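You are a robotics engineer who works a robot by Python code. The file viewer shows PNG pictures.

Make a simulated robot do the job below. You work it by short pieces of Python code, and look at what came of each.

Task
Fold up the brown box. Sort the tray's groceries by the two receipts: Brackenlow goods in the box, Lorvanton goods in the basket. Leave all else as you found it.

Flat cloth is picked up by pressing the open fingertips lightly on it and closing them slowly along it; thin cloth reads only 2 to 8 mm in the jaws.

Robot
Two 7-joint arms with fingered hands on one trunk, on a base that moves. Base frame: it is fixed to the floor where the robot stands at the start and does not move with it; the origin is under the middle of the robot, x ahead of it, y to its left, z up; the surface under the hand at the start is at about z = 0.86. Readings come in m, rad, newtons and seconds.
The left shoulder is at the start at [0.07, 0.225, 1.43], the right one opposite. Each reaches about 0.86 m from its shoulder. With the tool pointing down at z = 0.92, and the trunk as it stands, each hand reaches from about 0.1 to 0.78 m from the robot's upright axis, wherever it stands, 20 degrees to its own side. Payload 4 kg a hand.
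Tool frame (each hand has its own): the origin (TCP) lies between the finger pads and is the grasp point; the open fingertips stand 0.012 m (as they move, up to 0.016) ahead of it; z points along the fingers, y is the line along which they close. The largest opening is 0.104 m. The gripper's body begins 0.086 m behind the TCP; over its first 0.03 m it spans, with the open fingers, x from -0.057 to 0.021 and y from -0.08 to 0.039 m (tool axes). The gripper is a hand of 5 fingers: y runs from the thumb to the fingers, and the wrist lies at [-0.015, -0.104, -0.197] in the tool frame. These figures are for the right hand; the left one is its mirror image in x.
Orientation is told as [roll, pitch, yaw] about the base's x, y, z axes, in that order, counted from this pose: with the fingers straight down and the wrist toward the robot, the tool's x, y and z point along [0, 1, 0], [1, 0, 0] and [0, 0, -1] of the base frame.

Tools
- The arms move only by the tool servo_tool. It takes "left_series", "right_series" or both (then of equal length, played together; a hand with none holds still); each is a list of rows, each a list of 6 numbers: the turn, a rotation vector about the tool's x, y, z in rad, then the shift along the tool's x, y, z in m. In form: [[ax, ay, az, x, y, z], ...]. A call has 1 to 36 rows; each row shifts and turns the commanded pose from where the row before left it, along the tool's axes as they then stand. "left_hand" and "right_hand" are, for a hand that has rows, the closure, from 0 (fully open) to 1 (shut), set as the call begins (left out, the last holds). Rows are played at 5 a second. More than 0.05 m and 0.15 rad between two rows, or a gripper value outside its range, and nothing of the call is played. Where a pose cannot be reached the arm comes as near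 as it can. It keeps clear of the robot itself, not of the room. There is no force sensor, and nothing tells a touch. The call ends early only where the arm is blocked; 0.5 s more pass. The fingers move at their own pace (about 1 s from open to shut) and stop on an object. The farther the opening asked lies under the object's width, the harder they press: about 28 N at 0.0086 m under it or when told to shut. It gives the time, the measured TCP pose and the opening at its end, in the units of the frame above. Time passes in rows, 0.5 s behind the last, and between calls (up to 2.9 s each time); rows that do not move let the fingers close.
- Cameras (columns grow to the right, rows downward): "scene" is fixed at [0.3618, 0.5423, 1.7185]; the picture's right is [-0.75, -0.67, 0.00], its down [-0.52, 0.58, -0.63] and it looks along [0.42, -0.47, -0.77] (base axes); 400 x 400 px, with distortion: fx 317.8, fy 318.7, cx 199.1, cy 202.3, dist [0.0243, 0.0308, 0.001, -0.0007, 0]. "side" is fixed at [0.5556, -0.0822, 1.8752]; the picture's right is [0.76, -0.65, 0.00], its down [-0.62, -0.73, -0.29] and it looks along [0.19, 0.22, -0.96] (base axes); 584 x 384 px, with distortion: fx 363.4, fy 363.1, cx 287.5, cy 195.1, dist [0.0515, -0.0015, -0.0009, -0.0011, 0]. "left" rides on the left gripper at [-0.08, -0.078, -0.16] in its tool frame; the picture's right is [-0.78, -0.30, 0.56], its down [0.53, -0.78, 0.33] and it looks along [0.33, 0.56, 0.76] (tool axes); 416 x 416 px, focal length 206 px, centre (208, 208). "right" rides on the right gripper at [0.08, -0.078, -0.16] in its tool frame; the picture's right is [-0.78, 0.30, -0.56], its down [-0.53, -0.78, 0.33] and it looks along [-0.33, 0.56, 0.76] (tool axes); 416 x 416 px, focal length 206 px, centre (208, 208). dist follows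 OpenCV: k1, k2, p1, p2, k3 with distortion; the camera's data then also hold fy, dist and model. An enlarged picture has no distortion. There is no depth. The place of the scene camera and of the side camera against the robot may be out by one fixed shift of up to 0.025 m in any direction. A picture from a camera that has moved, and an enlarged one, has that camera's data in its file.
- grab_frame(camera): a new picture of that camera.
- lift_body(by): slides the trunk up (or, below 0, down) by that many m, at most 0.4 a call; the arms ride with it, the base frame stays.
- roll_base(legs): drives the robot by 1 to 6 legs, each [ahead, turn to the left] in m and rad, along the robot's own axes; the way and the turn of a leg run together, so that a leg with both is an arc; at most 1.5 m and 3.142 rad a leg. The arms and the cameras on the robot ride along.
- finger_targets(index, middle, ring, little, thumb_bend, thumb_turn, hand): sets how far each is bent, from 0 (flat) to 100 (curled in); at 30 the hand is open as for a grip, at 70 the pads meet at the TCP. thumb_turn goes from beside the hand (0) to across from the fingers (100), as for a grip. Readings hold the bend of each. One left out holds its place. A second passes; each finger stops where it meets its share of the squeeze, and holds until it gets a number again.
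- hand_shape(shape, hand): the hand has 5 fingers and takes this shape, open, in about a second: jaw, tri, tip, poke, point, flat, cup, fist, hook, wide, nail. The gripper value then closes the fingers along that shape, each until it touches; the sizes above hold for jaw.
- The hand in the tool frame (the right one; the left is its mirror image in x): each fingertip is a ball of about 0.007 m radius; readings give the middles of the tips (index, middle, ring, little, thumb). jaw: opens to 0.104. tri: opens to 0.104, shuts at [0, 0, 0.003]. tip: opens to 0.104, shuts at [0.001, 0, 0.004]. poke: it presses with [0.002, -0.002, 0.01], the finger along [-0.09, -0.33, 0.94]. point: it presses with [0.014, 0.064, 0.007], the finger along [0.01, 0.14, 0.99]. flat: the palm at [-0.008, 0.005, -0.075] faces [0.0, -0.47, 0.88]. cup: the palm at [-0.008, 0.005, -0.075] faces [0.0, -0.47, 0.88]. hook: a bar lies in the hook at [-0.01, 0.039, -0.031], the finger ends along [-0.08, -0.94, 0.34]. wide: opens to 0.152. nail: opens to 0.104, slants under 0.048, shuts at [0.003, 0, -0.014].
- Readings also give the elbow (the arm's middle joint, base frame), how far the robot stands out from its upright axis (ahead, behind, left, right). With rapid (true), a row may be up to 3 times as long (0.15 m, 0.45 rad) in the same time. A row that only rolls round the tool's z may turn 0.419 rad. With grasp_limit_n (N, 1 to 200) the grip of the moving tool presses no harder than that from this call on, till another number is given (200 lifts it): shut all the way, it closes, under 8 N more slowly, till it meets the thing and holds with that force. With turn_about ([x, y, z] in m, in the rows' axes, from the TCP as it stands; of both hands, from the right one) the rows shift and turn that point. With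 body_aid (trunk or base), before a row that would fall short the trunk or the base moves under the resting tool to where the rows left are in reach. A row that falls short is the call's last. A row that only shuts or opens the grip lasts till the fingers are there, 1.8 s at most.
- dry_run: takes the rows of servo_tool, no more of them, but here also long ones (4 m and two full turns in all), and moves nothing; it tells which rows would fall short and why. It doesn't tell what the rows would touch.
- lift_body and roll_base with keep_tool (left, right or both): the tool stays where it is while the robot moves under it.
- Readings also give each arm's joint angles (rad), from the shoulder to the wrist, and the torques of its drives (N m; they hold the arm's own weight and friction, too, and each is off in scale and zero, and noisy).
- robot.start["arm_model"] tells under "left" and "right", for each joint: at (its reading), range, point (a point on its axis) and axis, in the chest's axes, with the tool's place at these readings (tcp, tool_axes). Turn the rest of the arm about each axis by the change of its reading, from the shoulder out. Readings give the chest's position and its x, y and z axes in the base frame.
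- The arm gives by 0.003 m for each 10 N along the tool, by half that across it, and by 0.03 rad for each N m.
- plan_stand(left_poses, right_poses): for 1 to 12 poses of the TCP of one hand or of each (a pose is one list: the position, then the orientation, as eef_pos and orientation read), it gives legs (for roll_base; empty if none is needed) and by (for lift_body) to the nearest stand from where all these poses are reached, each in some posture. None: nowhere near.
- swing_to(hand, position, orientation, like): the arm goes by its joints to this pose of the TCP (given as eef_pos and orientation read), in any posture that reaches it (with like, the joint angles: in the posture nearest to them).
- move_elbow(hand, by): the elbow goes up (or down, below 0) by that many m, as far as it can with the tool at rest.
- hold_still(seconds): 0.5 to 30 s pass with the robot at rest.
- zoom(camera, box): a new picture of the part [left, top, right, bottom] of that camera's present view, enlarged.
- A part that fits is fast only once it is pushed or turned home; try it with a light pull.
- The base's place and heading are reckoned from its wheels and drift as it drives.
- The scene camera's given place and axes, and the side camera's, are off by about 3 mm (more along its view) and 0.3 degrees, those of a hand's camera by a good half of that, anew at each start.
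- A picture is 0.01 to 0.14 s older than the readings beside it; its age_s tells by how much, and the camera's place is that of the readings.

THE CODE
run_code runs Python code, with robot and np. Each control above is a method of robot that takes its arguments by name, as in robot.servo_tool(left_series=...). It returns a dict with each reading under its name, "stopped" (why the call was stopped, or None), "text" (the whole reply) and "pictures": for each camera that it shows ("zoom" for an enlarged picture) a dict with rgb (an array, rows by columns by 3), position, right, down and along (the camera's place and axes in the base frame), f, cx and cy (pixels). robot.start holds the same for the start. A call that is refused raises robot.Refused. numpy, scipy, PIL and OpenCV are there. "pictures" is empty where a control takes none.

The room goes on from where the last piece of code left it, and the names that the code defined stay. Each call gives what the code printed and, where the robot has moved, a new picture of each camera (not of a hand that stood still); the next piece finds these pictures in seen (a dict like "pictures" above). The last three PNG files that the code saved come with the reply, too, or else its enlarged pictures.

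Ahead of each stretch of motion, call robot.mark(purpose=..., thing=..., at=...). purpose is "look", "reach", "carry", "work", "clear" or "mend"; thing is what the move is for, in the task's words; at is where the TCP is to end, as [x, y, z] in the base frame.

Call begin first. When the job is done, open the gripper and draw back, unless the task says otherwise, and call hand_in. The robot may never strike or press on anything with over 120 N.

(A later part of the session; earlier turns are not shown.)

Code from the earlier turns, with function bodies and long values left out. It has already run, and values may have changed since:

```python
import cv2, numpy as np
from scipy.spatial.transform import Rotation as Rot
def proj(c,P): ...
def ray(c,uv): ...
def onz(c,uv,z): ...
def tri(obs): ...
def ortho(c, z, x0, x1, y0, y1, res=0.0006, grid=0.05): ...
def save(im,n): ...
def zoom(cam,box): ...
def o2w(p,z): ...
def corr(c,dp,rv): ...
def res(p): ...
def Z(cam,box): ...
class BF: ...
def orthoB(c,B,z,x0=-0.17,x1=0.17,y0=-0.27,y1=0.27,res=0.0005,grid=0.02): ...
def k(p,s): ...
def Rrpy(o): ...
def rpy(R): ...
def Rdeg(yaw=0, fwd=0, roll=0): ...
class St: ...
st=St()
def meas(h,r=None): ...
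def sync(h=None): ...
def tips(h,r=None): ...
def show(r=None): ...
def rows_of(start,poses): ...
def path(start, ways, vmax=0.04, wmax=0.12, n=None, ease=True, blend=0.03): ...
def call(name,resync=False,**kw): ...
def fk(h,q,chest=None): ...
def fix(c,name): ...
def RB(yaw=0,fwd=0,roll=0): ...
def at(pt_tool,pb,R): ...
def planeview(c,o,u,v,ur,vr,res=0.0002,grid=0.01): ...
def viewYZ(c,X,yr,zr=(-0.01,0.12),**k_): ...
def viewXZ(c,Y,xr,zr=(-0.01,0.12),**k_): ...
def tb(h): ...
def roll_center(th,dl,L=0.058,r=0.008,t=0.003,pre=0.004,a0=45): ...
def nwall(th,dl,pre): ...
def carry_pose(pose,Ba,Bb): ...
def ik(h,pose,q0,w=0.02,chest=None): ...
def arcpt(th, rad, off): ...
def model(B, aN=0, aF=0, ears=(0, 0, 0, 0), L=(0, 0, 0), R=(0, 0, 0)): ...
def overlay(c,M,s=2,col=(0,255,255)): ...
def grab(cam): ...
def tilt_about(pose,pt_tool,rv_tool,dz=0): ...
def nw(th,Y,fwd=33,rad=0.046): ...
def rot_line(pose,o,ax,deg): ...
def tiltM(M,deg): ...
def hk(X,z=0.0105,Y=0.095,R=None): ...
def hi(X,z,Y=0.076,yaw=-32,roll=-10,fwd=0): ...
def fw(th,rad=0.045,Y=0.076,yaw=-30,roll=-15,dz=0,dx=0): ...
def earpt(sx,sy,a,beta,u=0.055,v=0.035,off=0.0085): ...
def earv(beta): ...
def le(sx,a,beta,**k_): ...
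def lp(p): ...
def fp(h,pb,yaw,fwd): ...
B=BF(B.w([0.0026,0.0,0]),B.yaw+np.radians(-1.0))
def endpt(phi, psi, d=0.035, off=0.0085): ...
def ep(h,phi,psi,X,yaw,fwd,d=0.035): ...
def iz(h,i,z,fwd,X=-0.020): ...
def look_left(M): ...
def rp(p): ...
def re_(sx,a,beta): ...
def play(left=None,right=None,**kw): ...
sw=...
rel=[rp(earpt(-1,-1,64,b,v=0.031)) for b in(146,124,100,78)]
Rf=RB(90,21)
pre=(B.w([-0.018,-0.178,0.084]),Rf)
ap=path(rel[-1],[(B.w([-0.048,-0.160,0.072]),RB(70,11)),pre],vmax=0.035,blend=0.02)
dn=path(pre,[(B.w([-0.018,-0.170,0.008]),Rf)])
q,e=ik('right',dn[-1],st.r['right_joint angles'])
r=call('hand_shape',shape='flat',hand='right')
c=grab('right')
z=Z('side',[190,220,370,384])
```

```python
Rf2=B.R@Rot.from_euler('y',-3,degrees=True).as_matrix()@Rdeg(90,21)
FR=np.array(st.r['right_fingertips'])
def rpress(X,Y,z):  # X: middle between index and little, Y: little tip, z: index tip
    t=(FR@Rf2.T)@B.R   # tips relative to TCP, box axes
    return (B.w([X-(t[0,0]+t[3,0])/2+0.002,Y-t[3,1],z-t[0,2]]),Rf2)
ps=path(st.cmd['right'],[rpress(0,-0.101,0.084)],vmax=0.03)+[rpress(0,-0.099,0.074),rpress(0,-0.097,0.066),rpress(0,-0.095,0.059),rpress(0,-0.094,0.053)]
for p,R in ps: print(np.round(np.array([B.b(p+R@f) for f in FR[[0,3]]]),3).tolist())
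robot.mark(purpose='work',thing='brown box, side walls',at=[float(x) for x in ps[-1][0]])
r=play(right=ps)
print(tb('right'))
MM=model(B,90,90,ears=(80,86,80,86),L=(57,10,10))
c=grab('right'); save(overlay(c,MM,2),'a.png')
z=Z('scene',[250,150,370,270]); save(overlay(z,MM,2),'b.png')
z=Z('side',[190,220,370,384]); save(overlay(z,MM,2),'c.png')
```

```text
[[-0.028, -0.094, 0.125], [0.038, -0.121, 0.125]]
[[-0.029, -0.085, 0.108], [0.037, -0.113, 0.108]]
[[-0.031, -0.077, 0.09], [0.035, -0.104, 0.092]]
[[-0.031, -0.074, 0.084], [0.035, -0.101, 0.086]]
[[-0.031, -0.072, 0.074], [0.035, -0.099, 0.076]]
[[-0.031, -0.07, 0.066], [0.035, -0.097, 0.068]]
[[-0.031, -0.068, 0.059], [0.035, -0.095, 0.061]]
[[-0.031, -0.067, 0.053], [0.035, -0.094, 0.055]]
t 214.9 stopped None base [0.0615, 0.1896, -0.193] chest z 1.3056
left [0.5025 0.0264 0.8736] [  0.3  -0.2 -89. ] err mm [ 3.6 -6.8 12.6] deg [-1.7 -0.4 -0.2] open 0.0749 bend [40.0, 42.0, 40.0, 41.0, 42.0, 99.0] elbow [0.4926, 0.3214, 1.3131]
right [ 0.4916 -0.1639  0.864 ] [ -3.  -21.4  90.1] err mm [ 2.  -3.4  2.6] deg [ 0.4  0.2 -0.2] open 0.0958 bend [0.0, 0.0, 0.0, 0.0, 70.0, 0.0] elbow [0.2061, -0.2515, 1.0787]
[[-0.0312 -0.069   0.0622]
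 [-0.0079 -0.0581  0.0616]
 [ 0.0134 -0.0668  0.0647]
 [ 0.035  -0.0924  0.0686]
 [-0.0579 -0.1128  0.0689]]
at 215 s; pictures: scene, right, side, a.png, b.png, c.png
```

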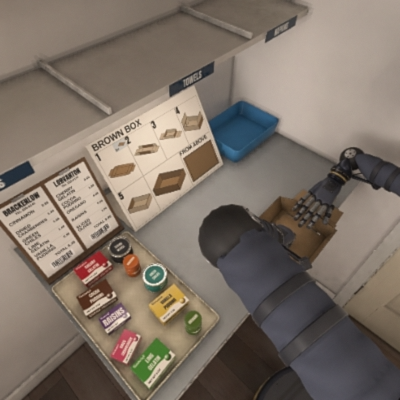

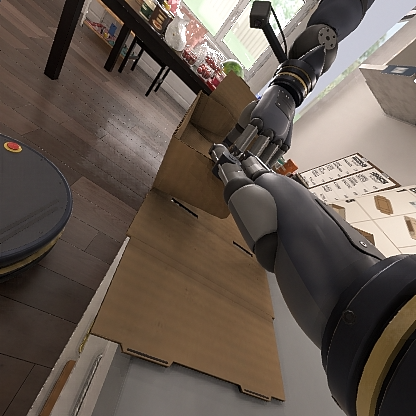

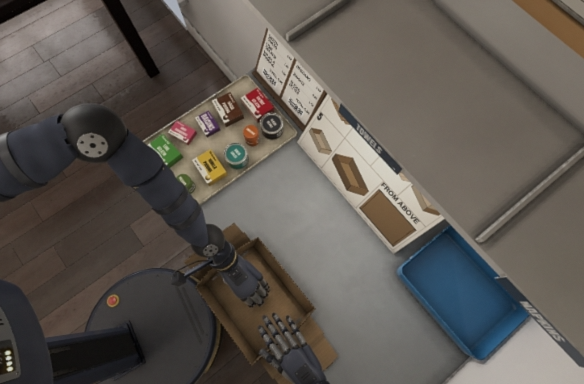

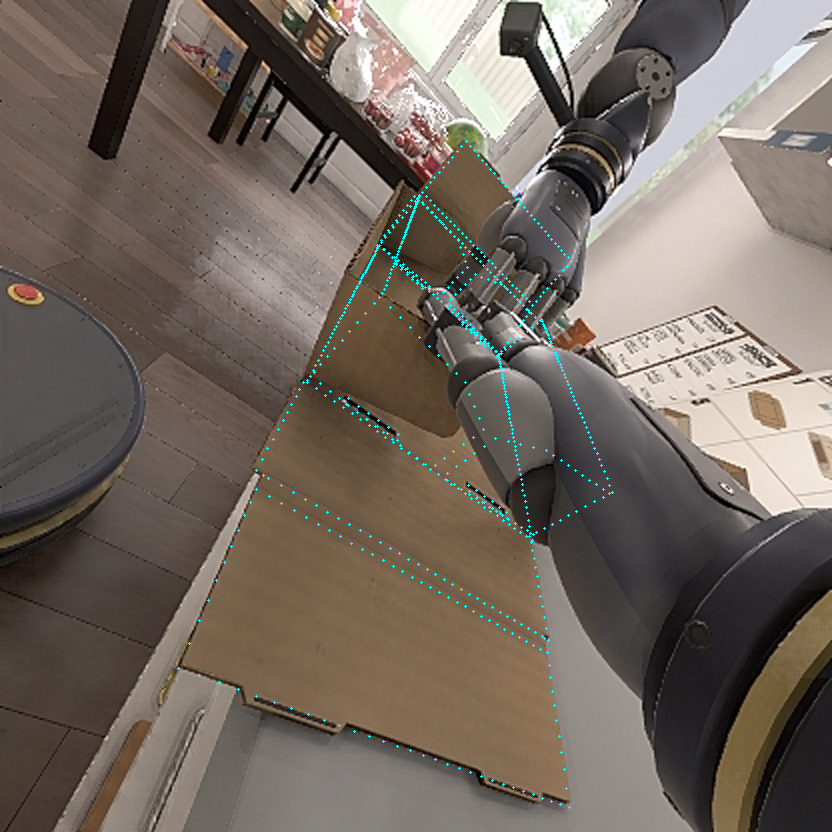

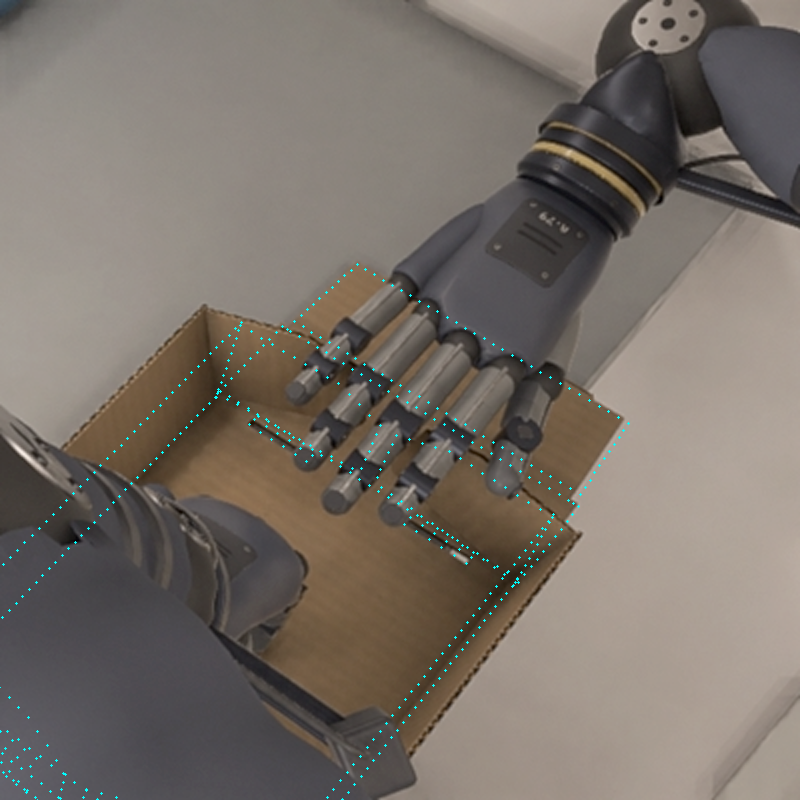

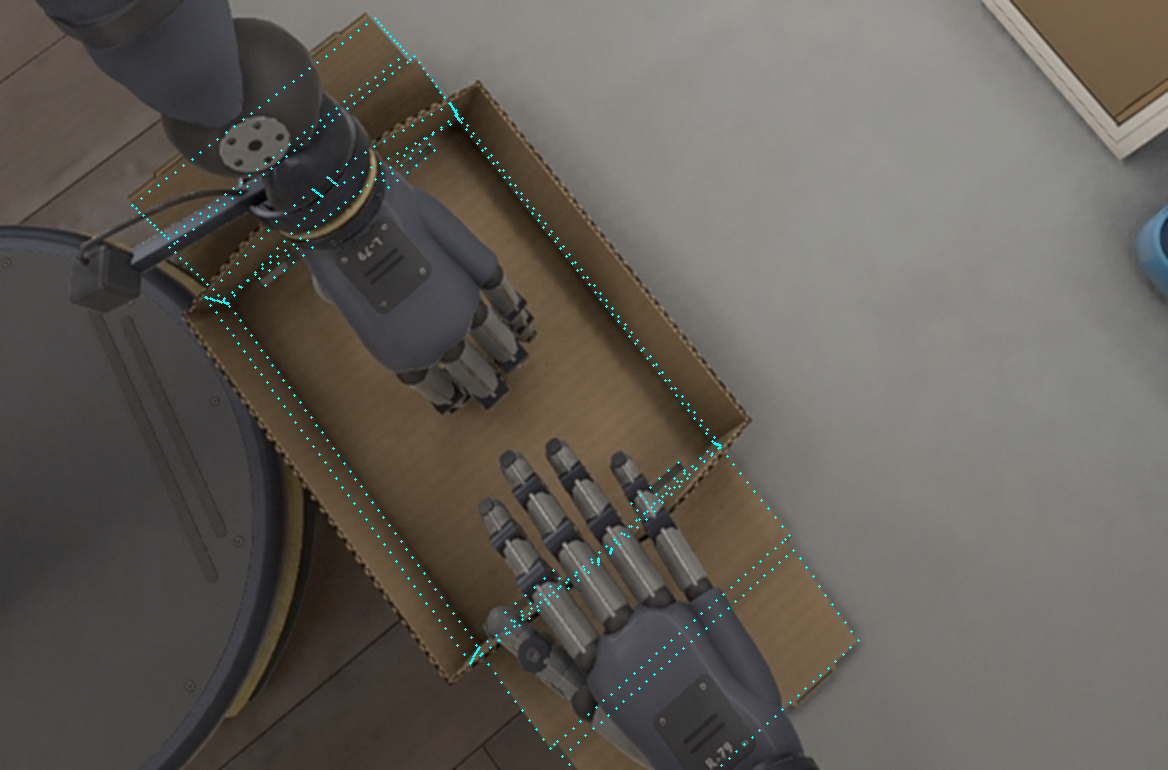

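```python
p0,R0=st.cmd['right']; ctr=B.w([0.002,-0.118,0.066])
def rr(dz,dy,roll):
    Q=Rot.from_rotvec(B.R[:,1]*np.radians(roll)).as_matrix()
    return (ctr+Q@(p0-ctr)+B.R@np.array([-0.001,dy,-dz]),Q@R0)
ps=[rr(0.005,0.001,1.5),rr(0.010,0.002,3),rr(0.0155,0.003,3.5)]
r=play(right=ps)
print(tb('right'),r['right_joint torques'])
MM=model(B,90,90,ears=(80,86,80,86),L=(54,10,10))
c=grab('right'); save(overlay(c,MM,2),'a.png')
z=Z('scene',[250,150,370,270]); save(overlay(z,MM,2),'b.png')
z=Z('side',[190,220,370,384]); save(overlay(z,MM,2),'c.png')
```

```text
t 216.0 stopped None base [0.0615, 0.1896, -0.193] chest z 1.3043
left [0.5026 0.0264 0.8741] [  0.5  -0.2 -88.8] err mm [ 3.7 -6.8 13.1] deg [-20.3 -15.9  88.5] open 0.0749 bend [40.0, 42.0, 40.0, 41.0, 42.0, 99.0] elbow [0.4969, 0.3207, 1.3133]
right [ 0.4859 -0.1599  0.8541] [  0.6 -22.   89. ] err mm [ 1.1 -2.5  6.8] deg [ 20.2 -19.7  87.5] open 0.0958 bend [0.0, 0.0, 0.0, 0.0, 70.0, 0.0] elbow [0.2147, -0.2495, 1.0759]
[[-0.1026 -0.1795  0.043 ]
 [-0.1132 -0.1575  0.0513]
 [-0.1041 -0.1391  0.0622]
 [-0.0787 -0.1216  0.0753]
 [-0.0591 -0.2073  0.0388]] [6.55, 7.56, 0.8, 1.95, -1.42, 0.13, -0.55]
at 216 s; pictures: scene, right, side, a.png, b.png, c.png
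```

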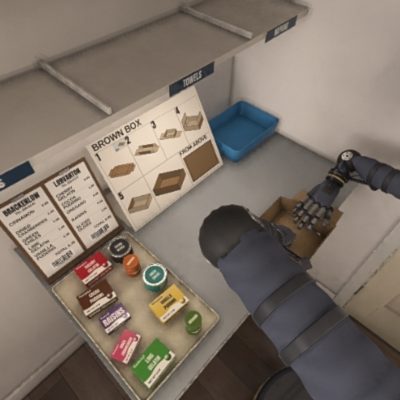

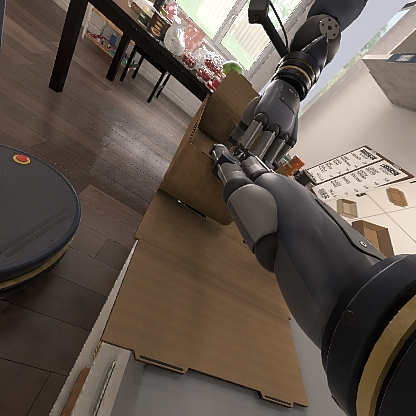

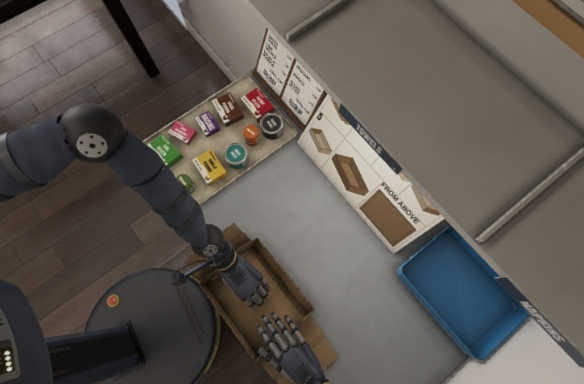

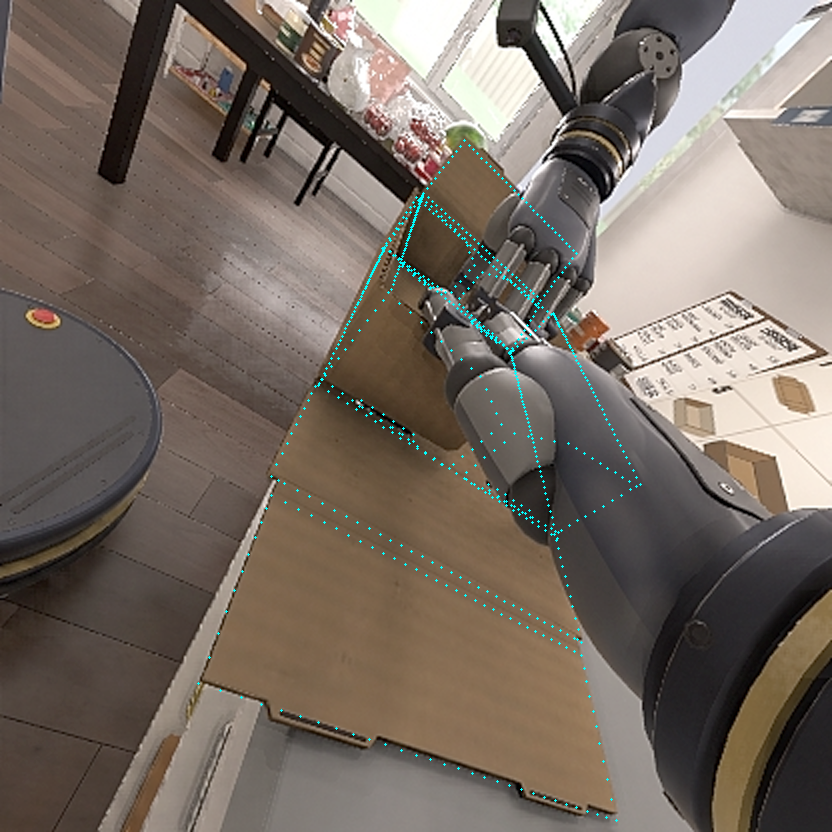

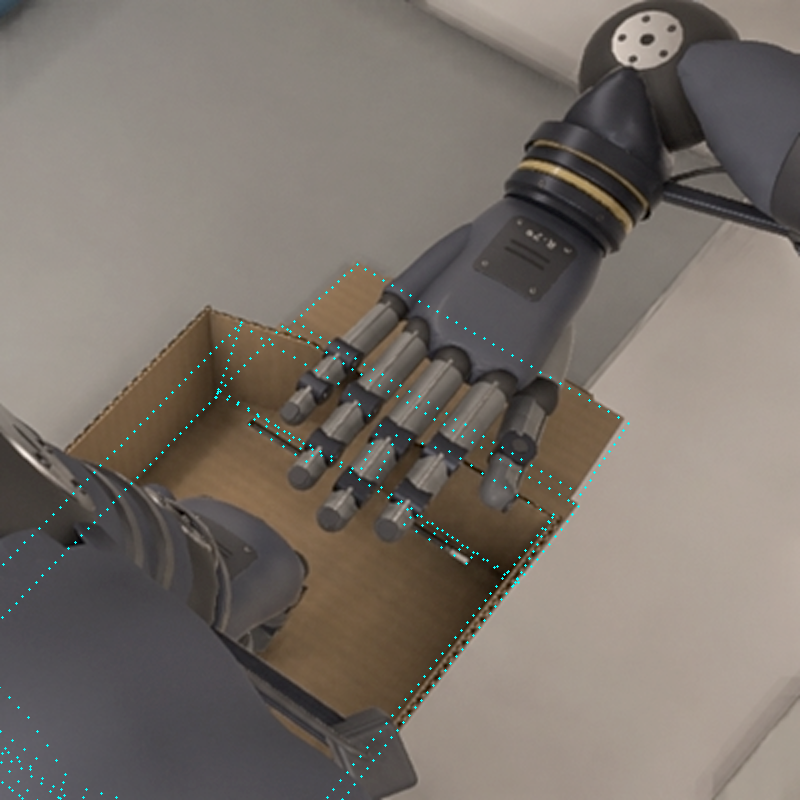

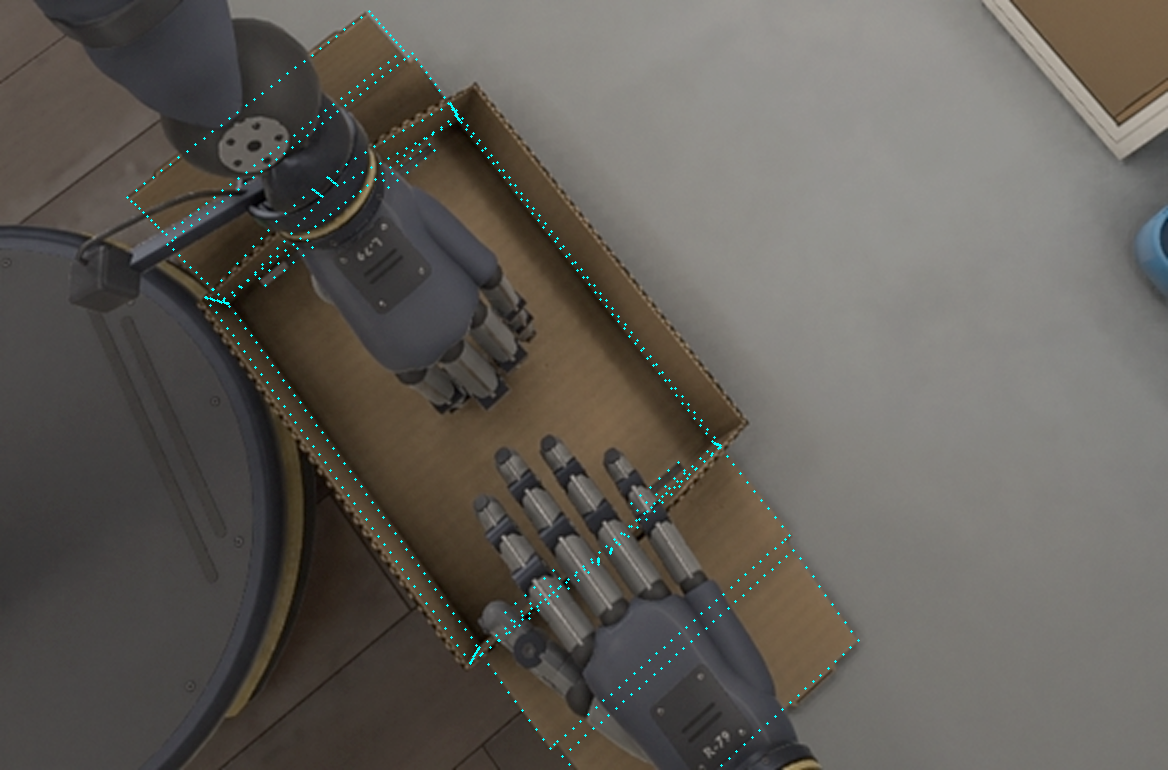

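```python
R0=np.array([[0,1,0],[1,0,0],[0,0,-1.]])
show(); print(tb('right')); print(st.r['right_fingertips'])
MM=model(B,87,73,ears=(80,84,80,84),L=(54,10,10))
z=Z('scene',[270,180,330,240]); save(overlay(z,{k:MM[k] for k in('FR','NR')},2),'a.png')
z=Z('side',[250,290,330,370]); save(overlay(z,{k:MM[k] for k in('FR','NR')},2),'b.png')
z=robot.zoom(camera='left',box=[100,100,316,316])['pictures']['zoom']; c=grab('left'); save(overlay(c,MM,2),'c.png')
```

```text
t 216.0 stopped None base [0.0615, 0.1896, -0.193] chest z 1.3043
left [0.5026 0.0264 0.8741] [  0.5  -0.2 -88.8] err mm [ 3.7 -6.8 13.1] deg [-1.7 -0.6 -0. ] open 0.0749 bend [40.0, 42.0, 40.0, 41.0, 42.0, 99.0] elbow [0.4969, 0.3207, 1.3133]
right [ 0.4859 -0.1599  0.8541] [  0.6 -22.   89. ] err mm [ 1.1 -2.5  6.8] deg [ 1.  0. -0.] open 0.0958 bend [0.0, 0.0, 0.0, 0.0, 70.0, 0.0] elbow [0.2147, -0.2495, 1.0759]
[[-0.0339 -0.0657  0.0539]
 [-0.0108 -0.0547  0.0521]
 [ 0.0108 -0.0634  0.0539]
 [ 0.0326 -0.0885  0.0579]
 [-0.0601 -0.1098  0.0617]]
[[0.0122, 0.0957, -0.0246], [-0.011, 0.1053, -0.019], [-0.0325, 0.098, -0.0241], [-0.0543, 0.0763, -0.0374], [0.0384, 0.0577, -0.0481]]
at 216 s; pictures: a.png, b.png, c.png
```

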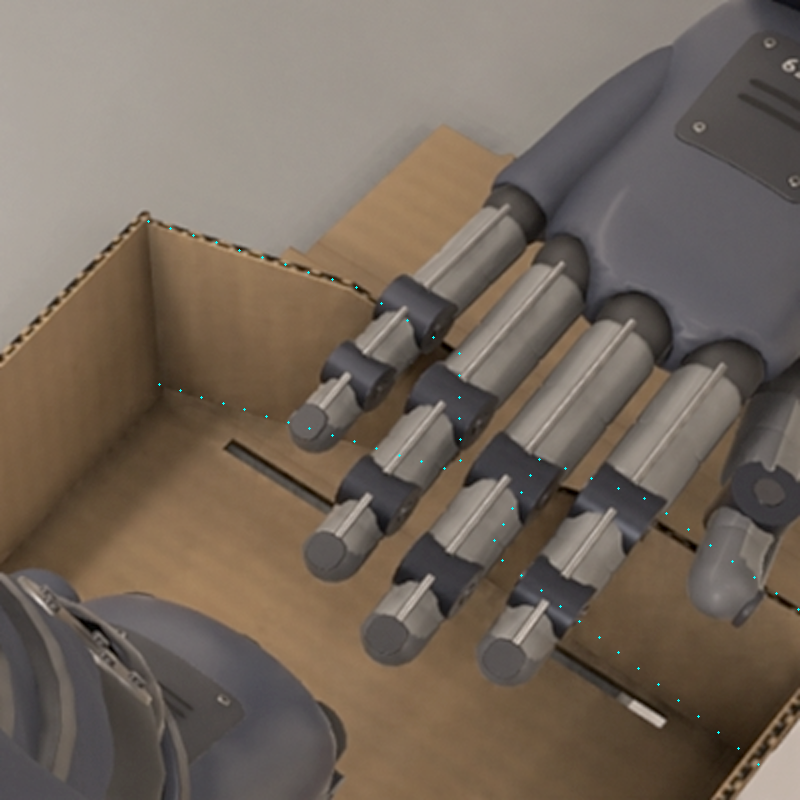

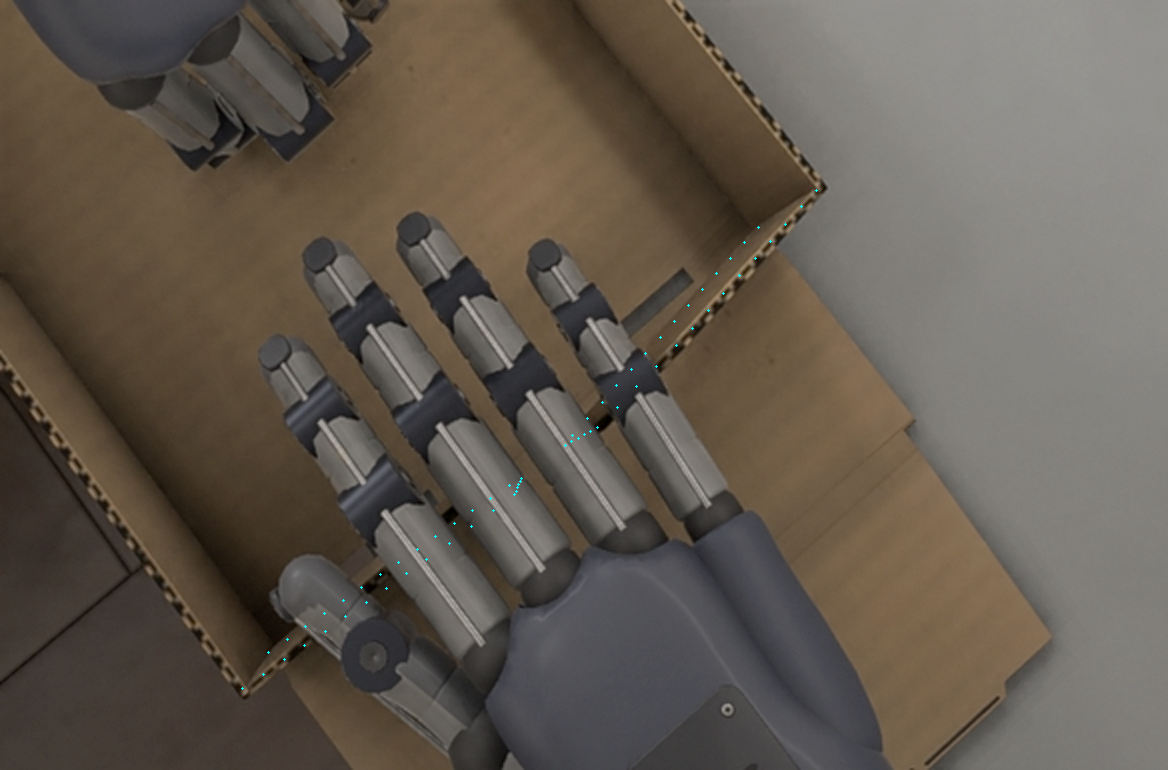

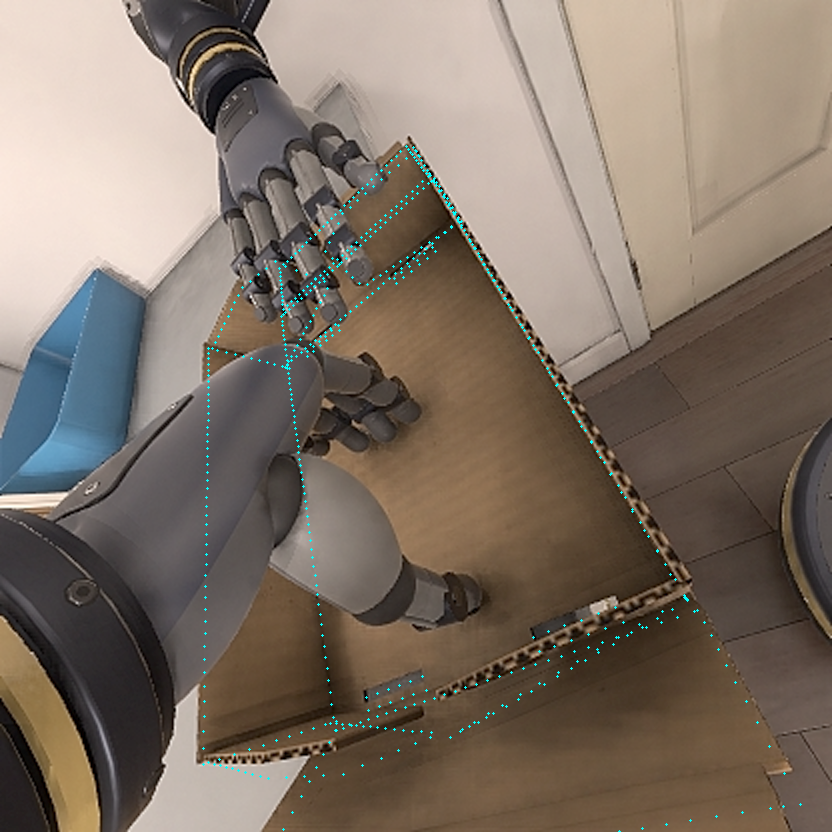

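```python
r=call('finger_targets',index=7,little=20,hand='right'); show()
print(tb('right'),r['right_joint torques'])
MM=model(B,90,90,ears=(87,84,87,84),L=(54,10,10))
z=Z('scene',[250,150,370,270]); save(overlay(z,MM,2),'b.png')
z=Z('side',[190,220,370,384]); save(overlay(z,MM,2),'c.png')
c=grab('left'); save(overlay(c,MM,2),'a.png')
```

```text
t 216.9 stopped None base [0.0615, 0.1896, -0.193] chest z 1.3042
left [0.5025 0.0264 0.8741] [  0.5  -0.2 -88.8] err mm [ 3.6 -6.8 13.1] deg [-1.7 -0.6 -0. ] open 0.0749 bend [40.0, 42.0, 40.0, 41.0, 42.0, 99.0] elbow [0.4969, 0.3207, 1.3133]
right [ 0.4859 -0.1599  0.8546] [  0.5 -22.1  89. ] err mm [ 1.1 -2.5  7.3] deg [ 1.1 -0.   0. ] open 0.0381 bend [6.0, 0.0, 0.0, 3.0, 70.0, 0.0] elbow [0.2147, -0.2495, 1.0759]
[[-0.0321 -0.0688  0.0438]
 [-0.0109 -0.0548  0.0528]
 [ 0.0106 -0.0635  0.0546]
 [ 0.0299 -0.0889  0.0539]
 [-0.0605 -0.1103  0.0612]] [6.37, 7.65, 0.39, 1.88, -1.59, 0.27, -0.41]
at 217 s; pictures: scene, right, side, b.png, c.png, a.png
```

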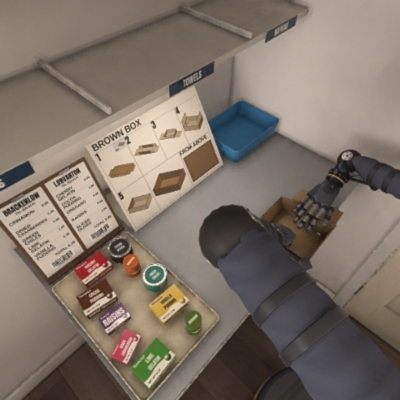

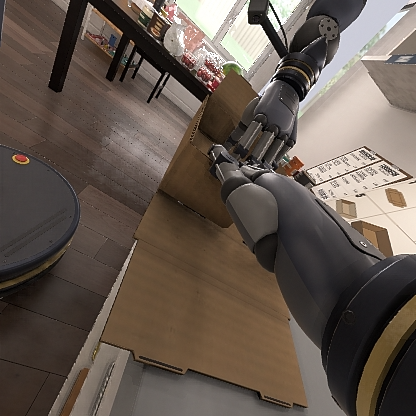

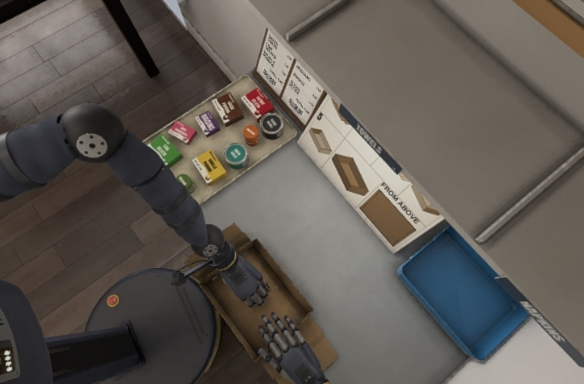

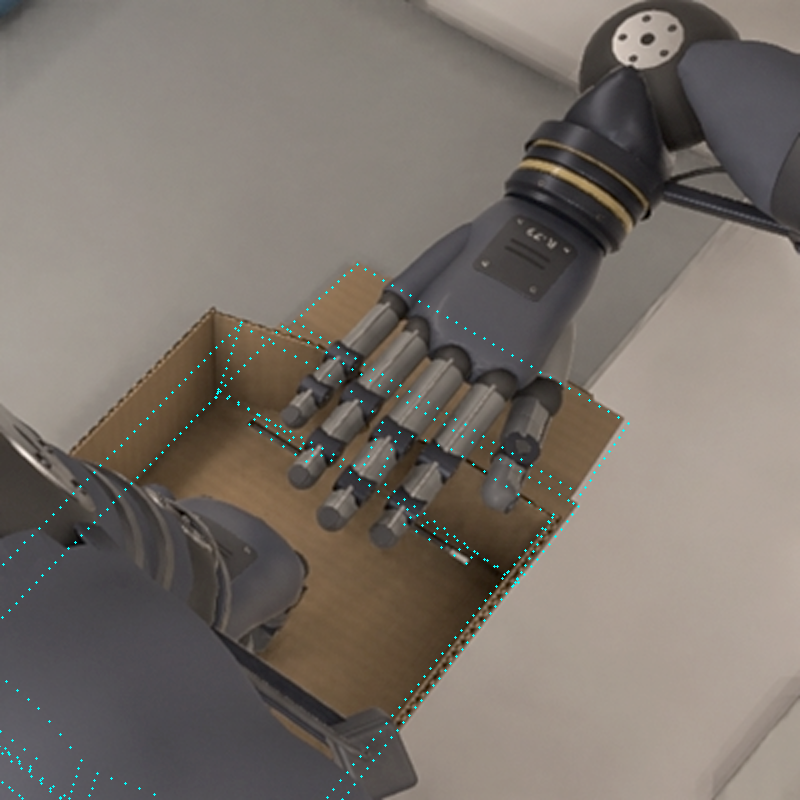

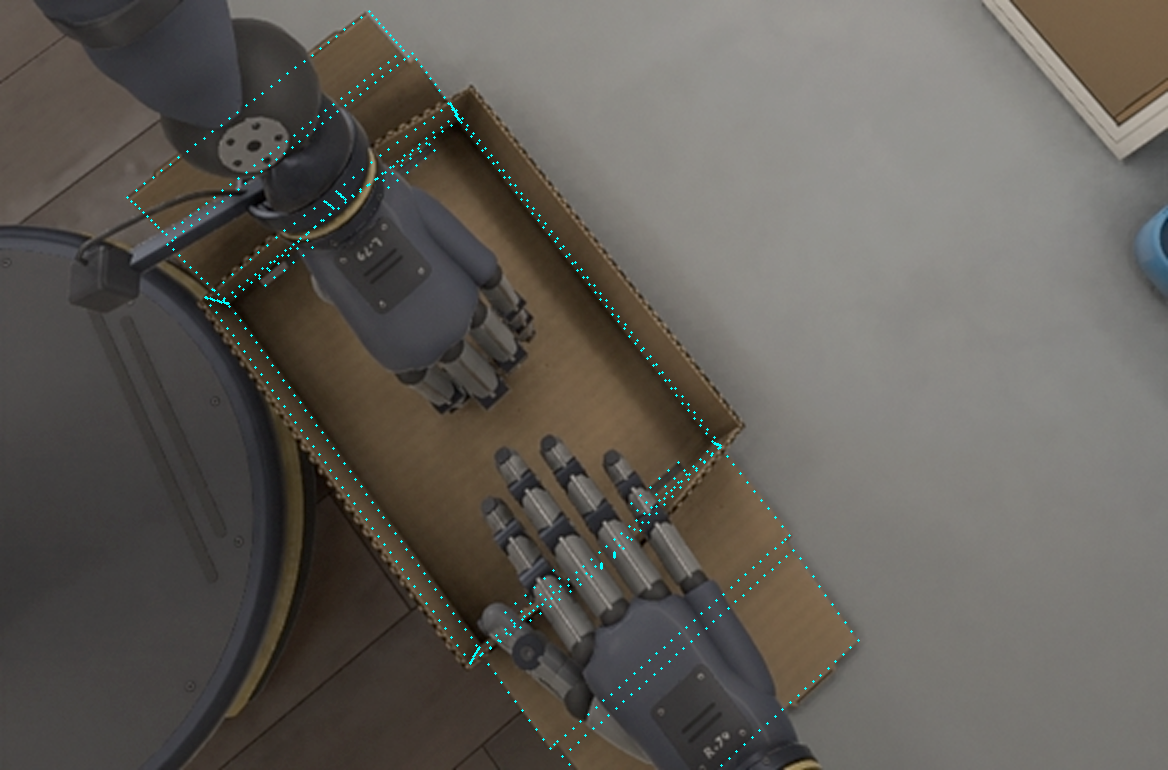

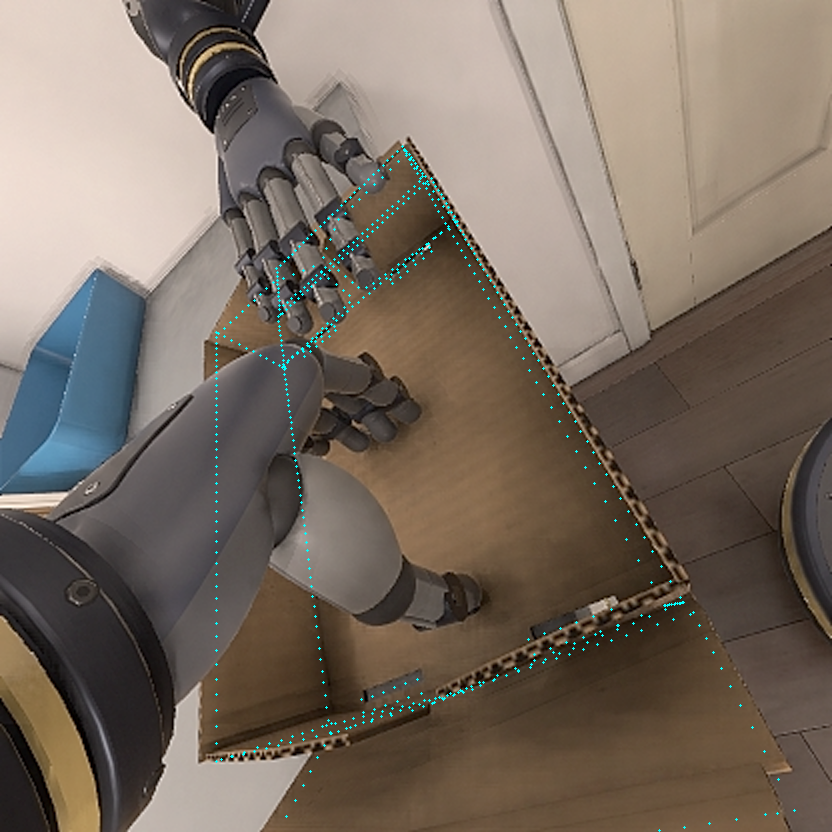

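```python
pc,Rc=st.cmd['right']
ps=[(pc+B.R@np.array([dx,0,dz]),Rc) for dx,dz in((-0.005,0),(-0.010,0),(-0.013,0))]
r=play(right=ps)
print(tb('right'),r['right_joint torques'])
z=Z('scene',[250,150,370,270]); save(overlay(z,MM,2),'b.png')
z=Z('side',[190,220,370,384]); save(overlay(z,MM,2),'c.png')
```

```text
t 218.1 stopped None base [0.0615, 0.1896, -0.193] chest z 1.3042
left [0.5026 0.0264 0.8741] [  0.5  -0.2 -88.8] err mm [ 3.7 -6.8 13.1] deg [-1.7 -0.6 -0. ] open 0.0749 bend [40.0, 42.0, 40.0, 41.0, 42.0, 99.0] elbow [0.4969, 0.3207, 1.3133]
right [ 0.4743 -0.1593  0.8558] [  1.4 -22.1  88.5] err mm [ 2.5 -2.   8.5] deg [ 1.1  0.8 -0.2] open 0.0385 bend [8.0, 0.0, 0.0, 6.0, 70.0, 0.0] elbow [0.2039, -0.2497, 1.0744]
[[-0.0427 -0.0688  0.0471]
 [-0.0213 -0.0545  0.0538]
 [ 0.0002 -0.0632  0.0553]
 [ 0.0213 -0.0915  0.0505]
 [-0.0719 -0.1103  0.0637]] [5.26, 8.5, 0.37, 1.69, -1.64, 0.06, -0.81]
at 218 s; pictures: scene, right, side, b.png, c.png
```

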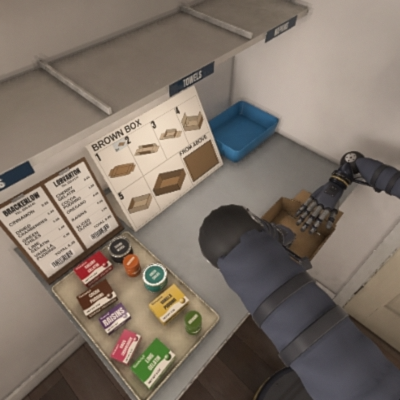

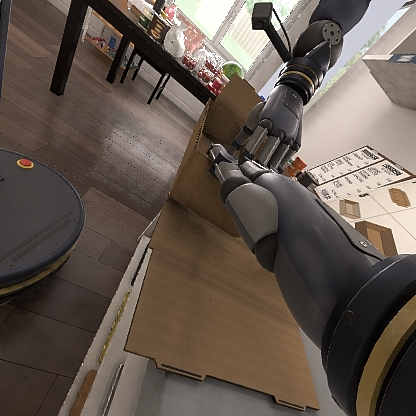

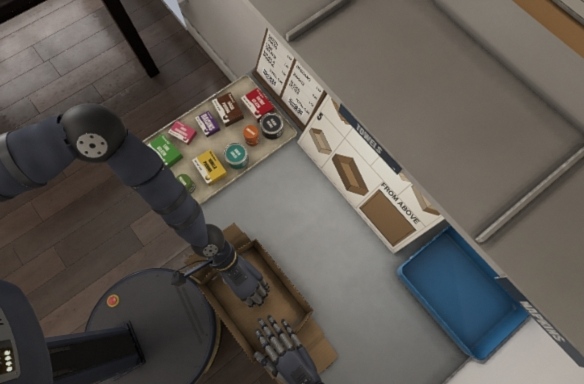

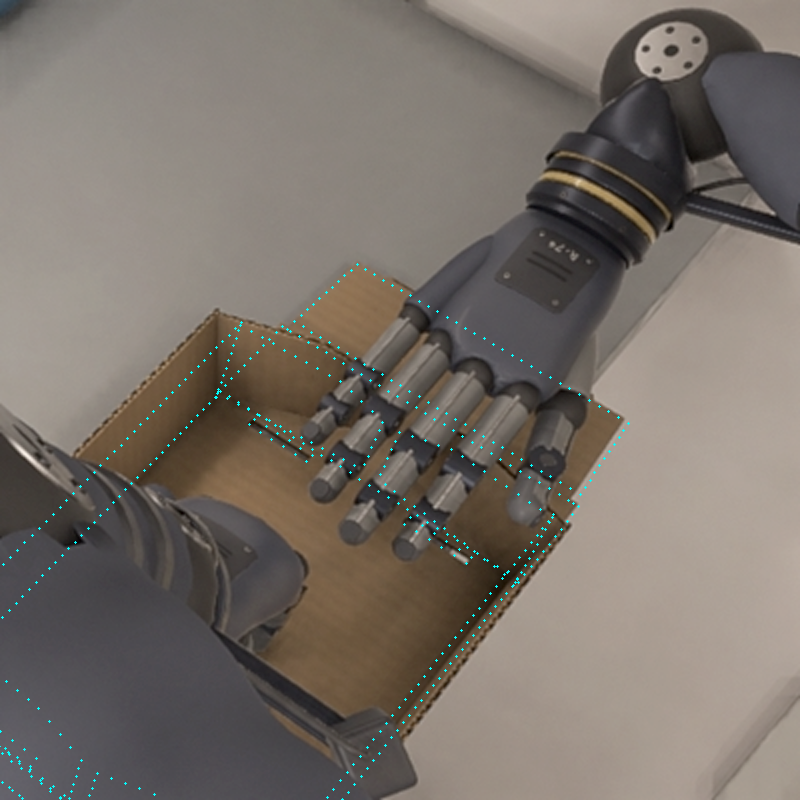

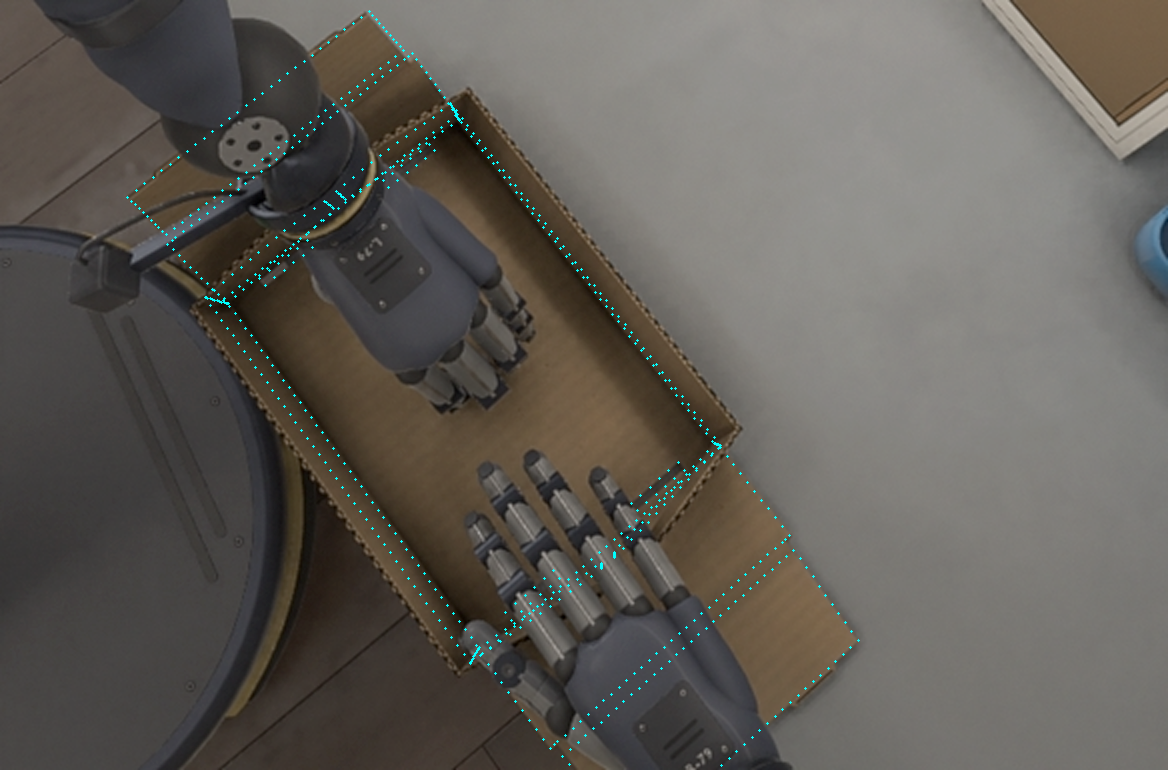

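```python
def rr(dx,dz,roll):
    Q=Rot.from_rotvec(B.R[:,1]*np.radians(roll)).as_matrix()
    return (ctr+Q@(pc-ctr)+B.R@np.array([dx,0,-dz]),Q@Rc)
ps=[rr(-0.007,0.001,2),rr(0.0,0.003,4.5),rr(0.004,0.006,6.5),rr(0.003,0.008,7)]
r=play(right=ps)
print(tb('right'),r['right_joint torques'])
z=Z('scene',[250,150,370,270]); save(overlay(z,MM,2),'b.png')
z=Z('side',[190,220,370,384]); save(overlay(z,MM,2),'c.png')
```

```text
t 219.5 stopped None base [0.0615, 0.1896, -0.193] chest z 1.3042
left [0.5026 0.0264 0.8741] [  0.5  -0.2 -88.8] err mm [ 3.7 -6.8 13.1] deg [-1.7 -0.6 -0. ] open 0.0749 bend [40.0, 42.0, 40.0, 41.0, 42.0, 99.0] elbow [0.4969, 0.3207, 1.3133]
right [ 0.4798 -0.1578  0.8489] [  8.7 -21.5  85.9] err mm [ 1.3 -0.4  5.9] deg [ 0.7  0.5 -0.2] open 0.0411 bend [8.0, 0.0, 0.0, 24.0, 70.0, 0.0] elbow [0.2322, -0.2413, 1.0824]
[[-0.0314 -0.0668  0.0404]
 [-0.0094 -0.0525  0.0444]
 [ 0.0121 -0.0612  0.0434]
 [ 0.0273 -0.0949  0.0254]
 [-0.0623 -0.1094  0.0595]] [6.82, 8.02, 1.37, 3.04, -0.97, 0.18, -0.59]
at 220 s; pictures: scene, right, side, b.png, c.png
```

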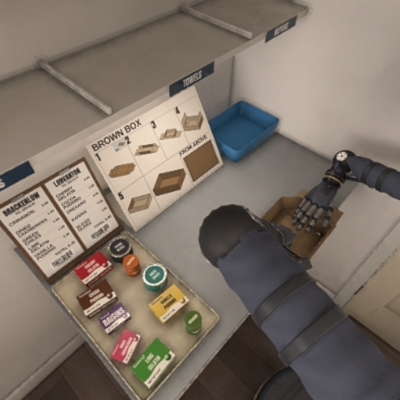

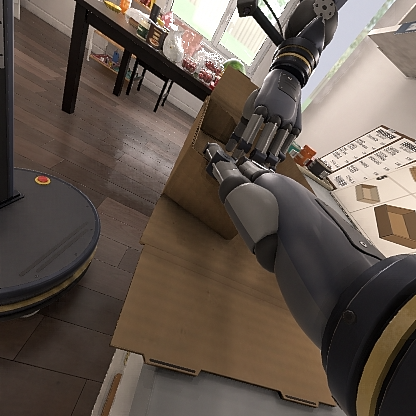

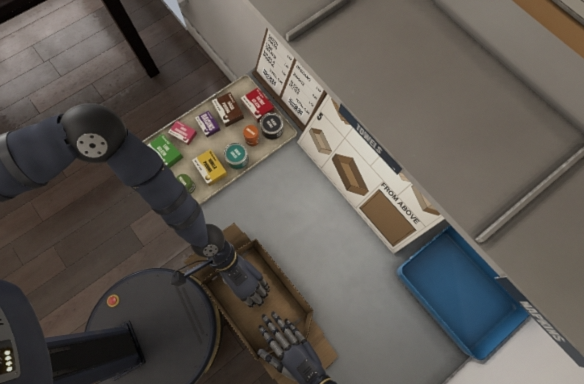

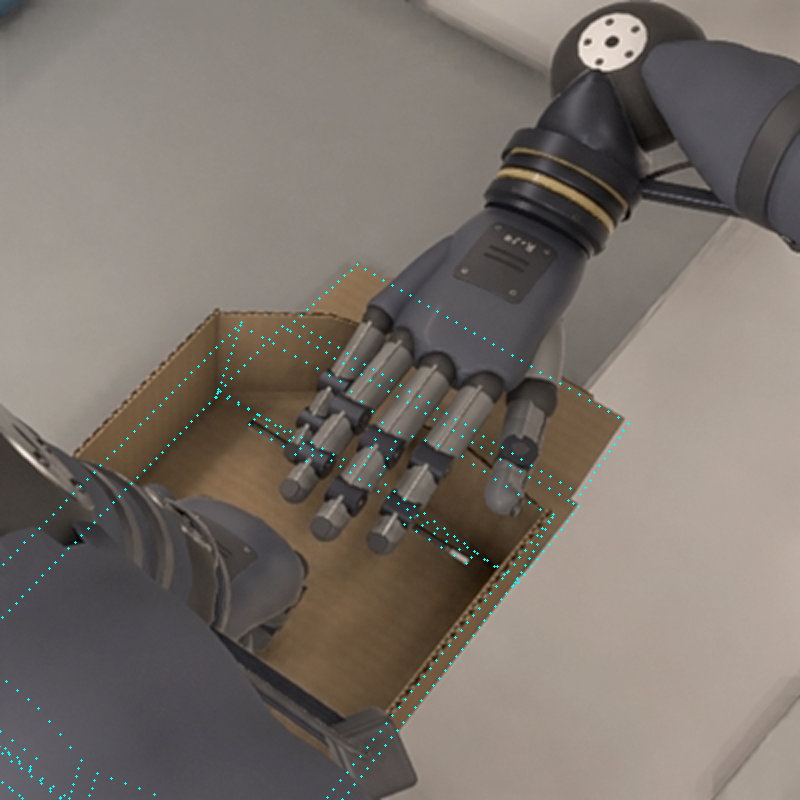

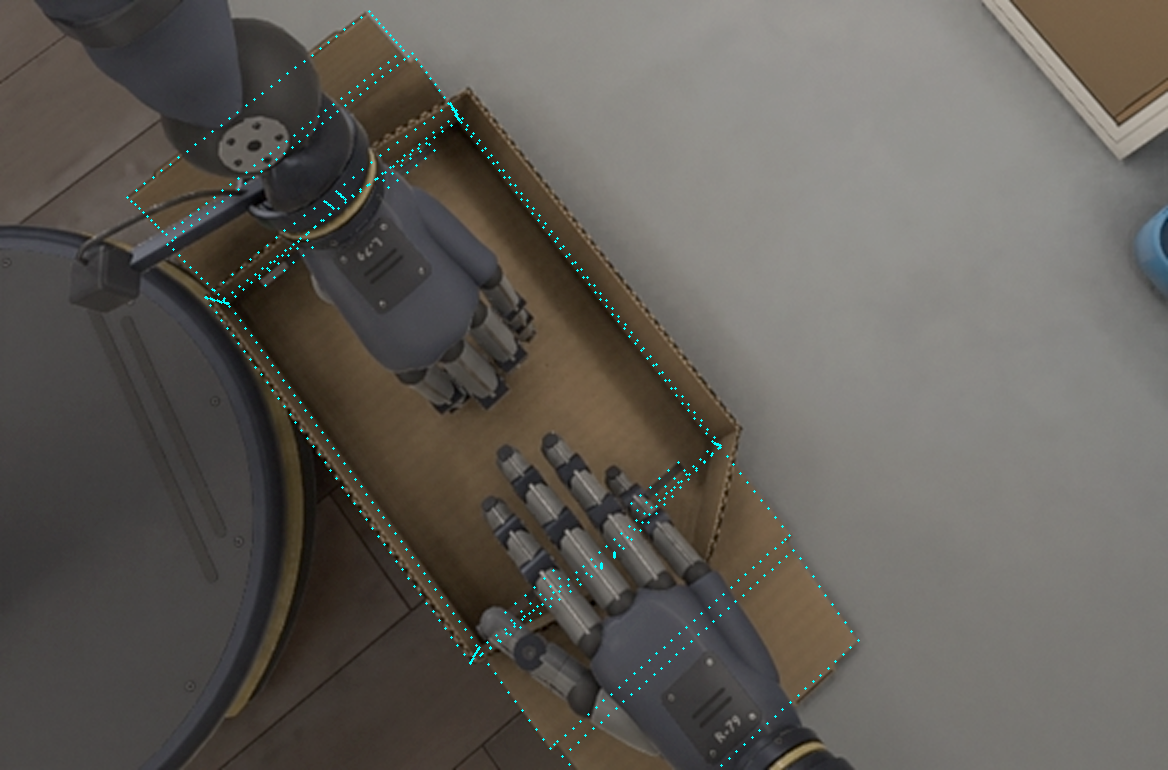

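```python
FR=np.array([[0.0122,0.0957,-0.0246],[-0.011,0.1053,-0.019],[-0.0325,0.098,-0.0241],[-0.0543,0.0763,-0.0374],[0.0384,0.0577,-0.0481]])
Rm=Rrpy(np.radians([0.6,-22,89])); pm=np.array([0.4859,-0.1599,0.8541])
cL=Rm.T@(B.w([0.031,-0.122,0.0653])-pm); cT=Rm.T@(B.w([-0.060,-0.119,0.0573])-pm); print(cL,cT)
def Rfl(fwd,roll): return B.R@Rot.from_euler('y',roll,degrees=True).as_matrix()@Rdeg(90,fwd)
for roll in(0,3,5,7):
    R_=Rfl(35,roll); print(roll,np.round(B.R.T@R_@(cL-cT),4))
def flatp(z,fwd=35,roll=5,X=-0.005,Y=-0.121):
    R_=Rfl(fwd,roll); return (B.w([X,Y,z])-R_@((cL+cT)/2),R_)
ps=path(st.cmd['right'],[flatp(0.082,28,7,-0.010,-0.132)],n=3)+path(flatp(0.082,28,7,-0.010,-0.132),[flatp(0.078,35,5,-0.005,-0.128)],n=2)+[flatp(0.068,Y=-0.126),flatp(0.059,Y=-0.123),flatp(0.052,Y=-0.121),flatp(0.047,Y=-0.120)]
for p,R in ps: print(np.round(np.array([B.b(p+R@f) for f in (FR[3],cL,FR[4],cT)]),3).tolist())
play(right=ps,dry=True)
q,e=ik('right',ps[-1],st.r['right_joint angles']); print(np.round(q,2),e,np.round(fk('right',q)[2],3))
```

```text
[-0.0526  0.048  -0.0569] [ 0.0383  0.0475 -0.0475]
0 [ 0.0909 -0.005   0.008 ]
3 [ 0.0912 -0.005   0.0032]
5 [ 0.0913 -0.005   0.    ]
7 [ 0.0912 -0.005  -0.0032]
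[[0.034, -0.089, 0.05], [0.033, -0.123, 0.057], [-0.058, -0.111, 0.064], [-0.059, -0.12, 0.06]]
[[0.036, -0.097, 0.07], [0.035, -0.131, 0.075], [-0.056, -0.118, 0.082], [-0.056, -0.127, 0.077]]
[[0.037, -0.1, 0.077], [0.036, -0.134, 0.081], [-0.055, -0.121, 0.089], [-0.056, -0.13, 0.083]]
[[0.04, -0.098, 0.078], [0.038, -0.132, 0.079], [-0.053, -0.119, 0.087], [-0.053, -0.128, 0.081]]
[[0.042, -0.096, 0.078], [0.041, -0.13, 0.078], [-0.05, -0.118, 0.084], [-0.051, -0.126, 0.078]]
[[0.042, -0.094, 0.068], [0.041, -0.128, 0.068], [-0.05, -0.116, 0.074], [-0.051, -0.124, 0.068]]
[[0.042, -0.091, 0.059], [0.041, -0.125, 0.059], [-0.05, -0.113, 0.065], [-0.051, -0.121, 0.059]]
[[0.042, -0.089, 0.052], [0.041, -0.123, 0.052], [-0.05, -0.111, 0.058], [-0.051, -0.119, 0.052]]
[[0.042, -0.088, 0.047], [0.041, -0.122, 0.047], [-0.05, -0.11, 0.053], [-0.051, -0.118, 0.047]]
every row is in reach
right fingertips at the last pose, as now bent (base frame): [[0.487, -0.083, 0.904], [0.509, -0.07, 0.913], [0.531, -0.08, 0.911], [0.545, -0.109, 0.886], [0.454, -0.127, 0.912]]
[ 0.78  0.4  -0.47  0.28  1.74 -1.83 -2.14] 0.002057473964236581 [[ 0.097  0.028  1.305]
 [ 0.084 -0.041  1.305]
 [ 0.14  -0.091  1.241]
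 [ 0.286 -0.204  1.101]
 [ 0.35  -0.254  1.039]
 [ 0.511 -0.343  0.937]
 [ 0.51  -0.29   0.92 ]]
at 220 s; pictures: scene, side
```

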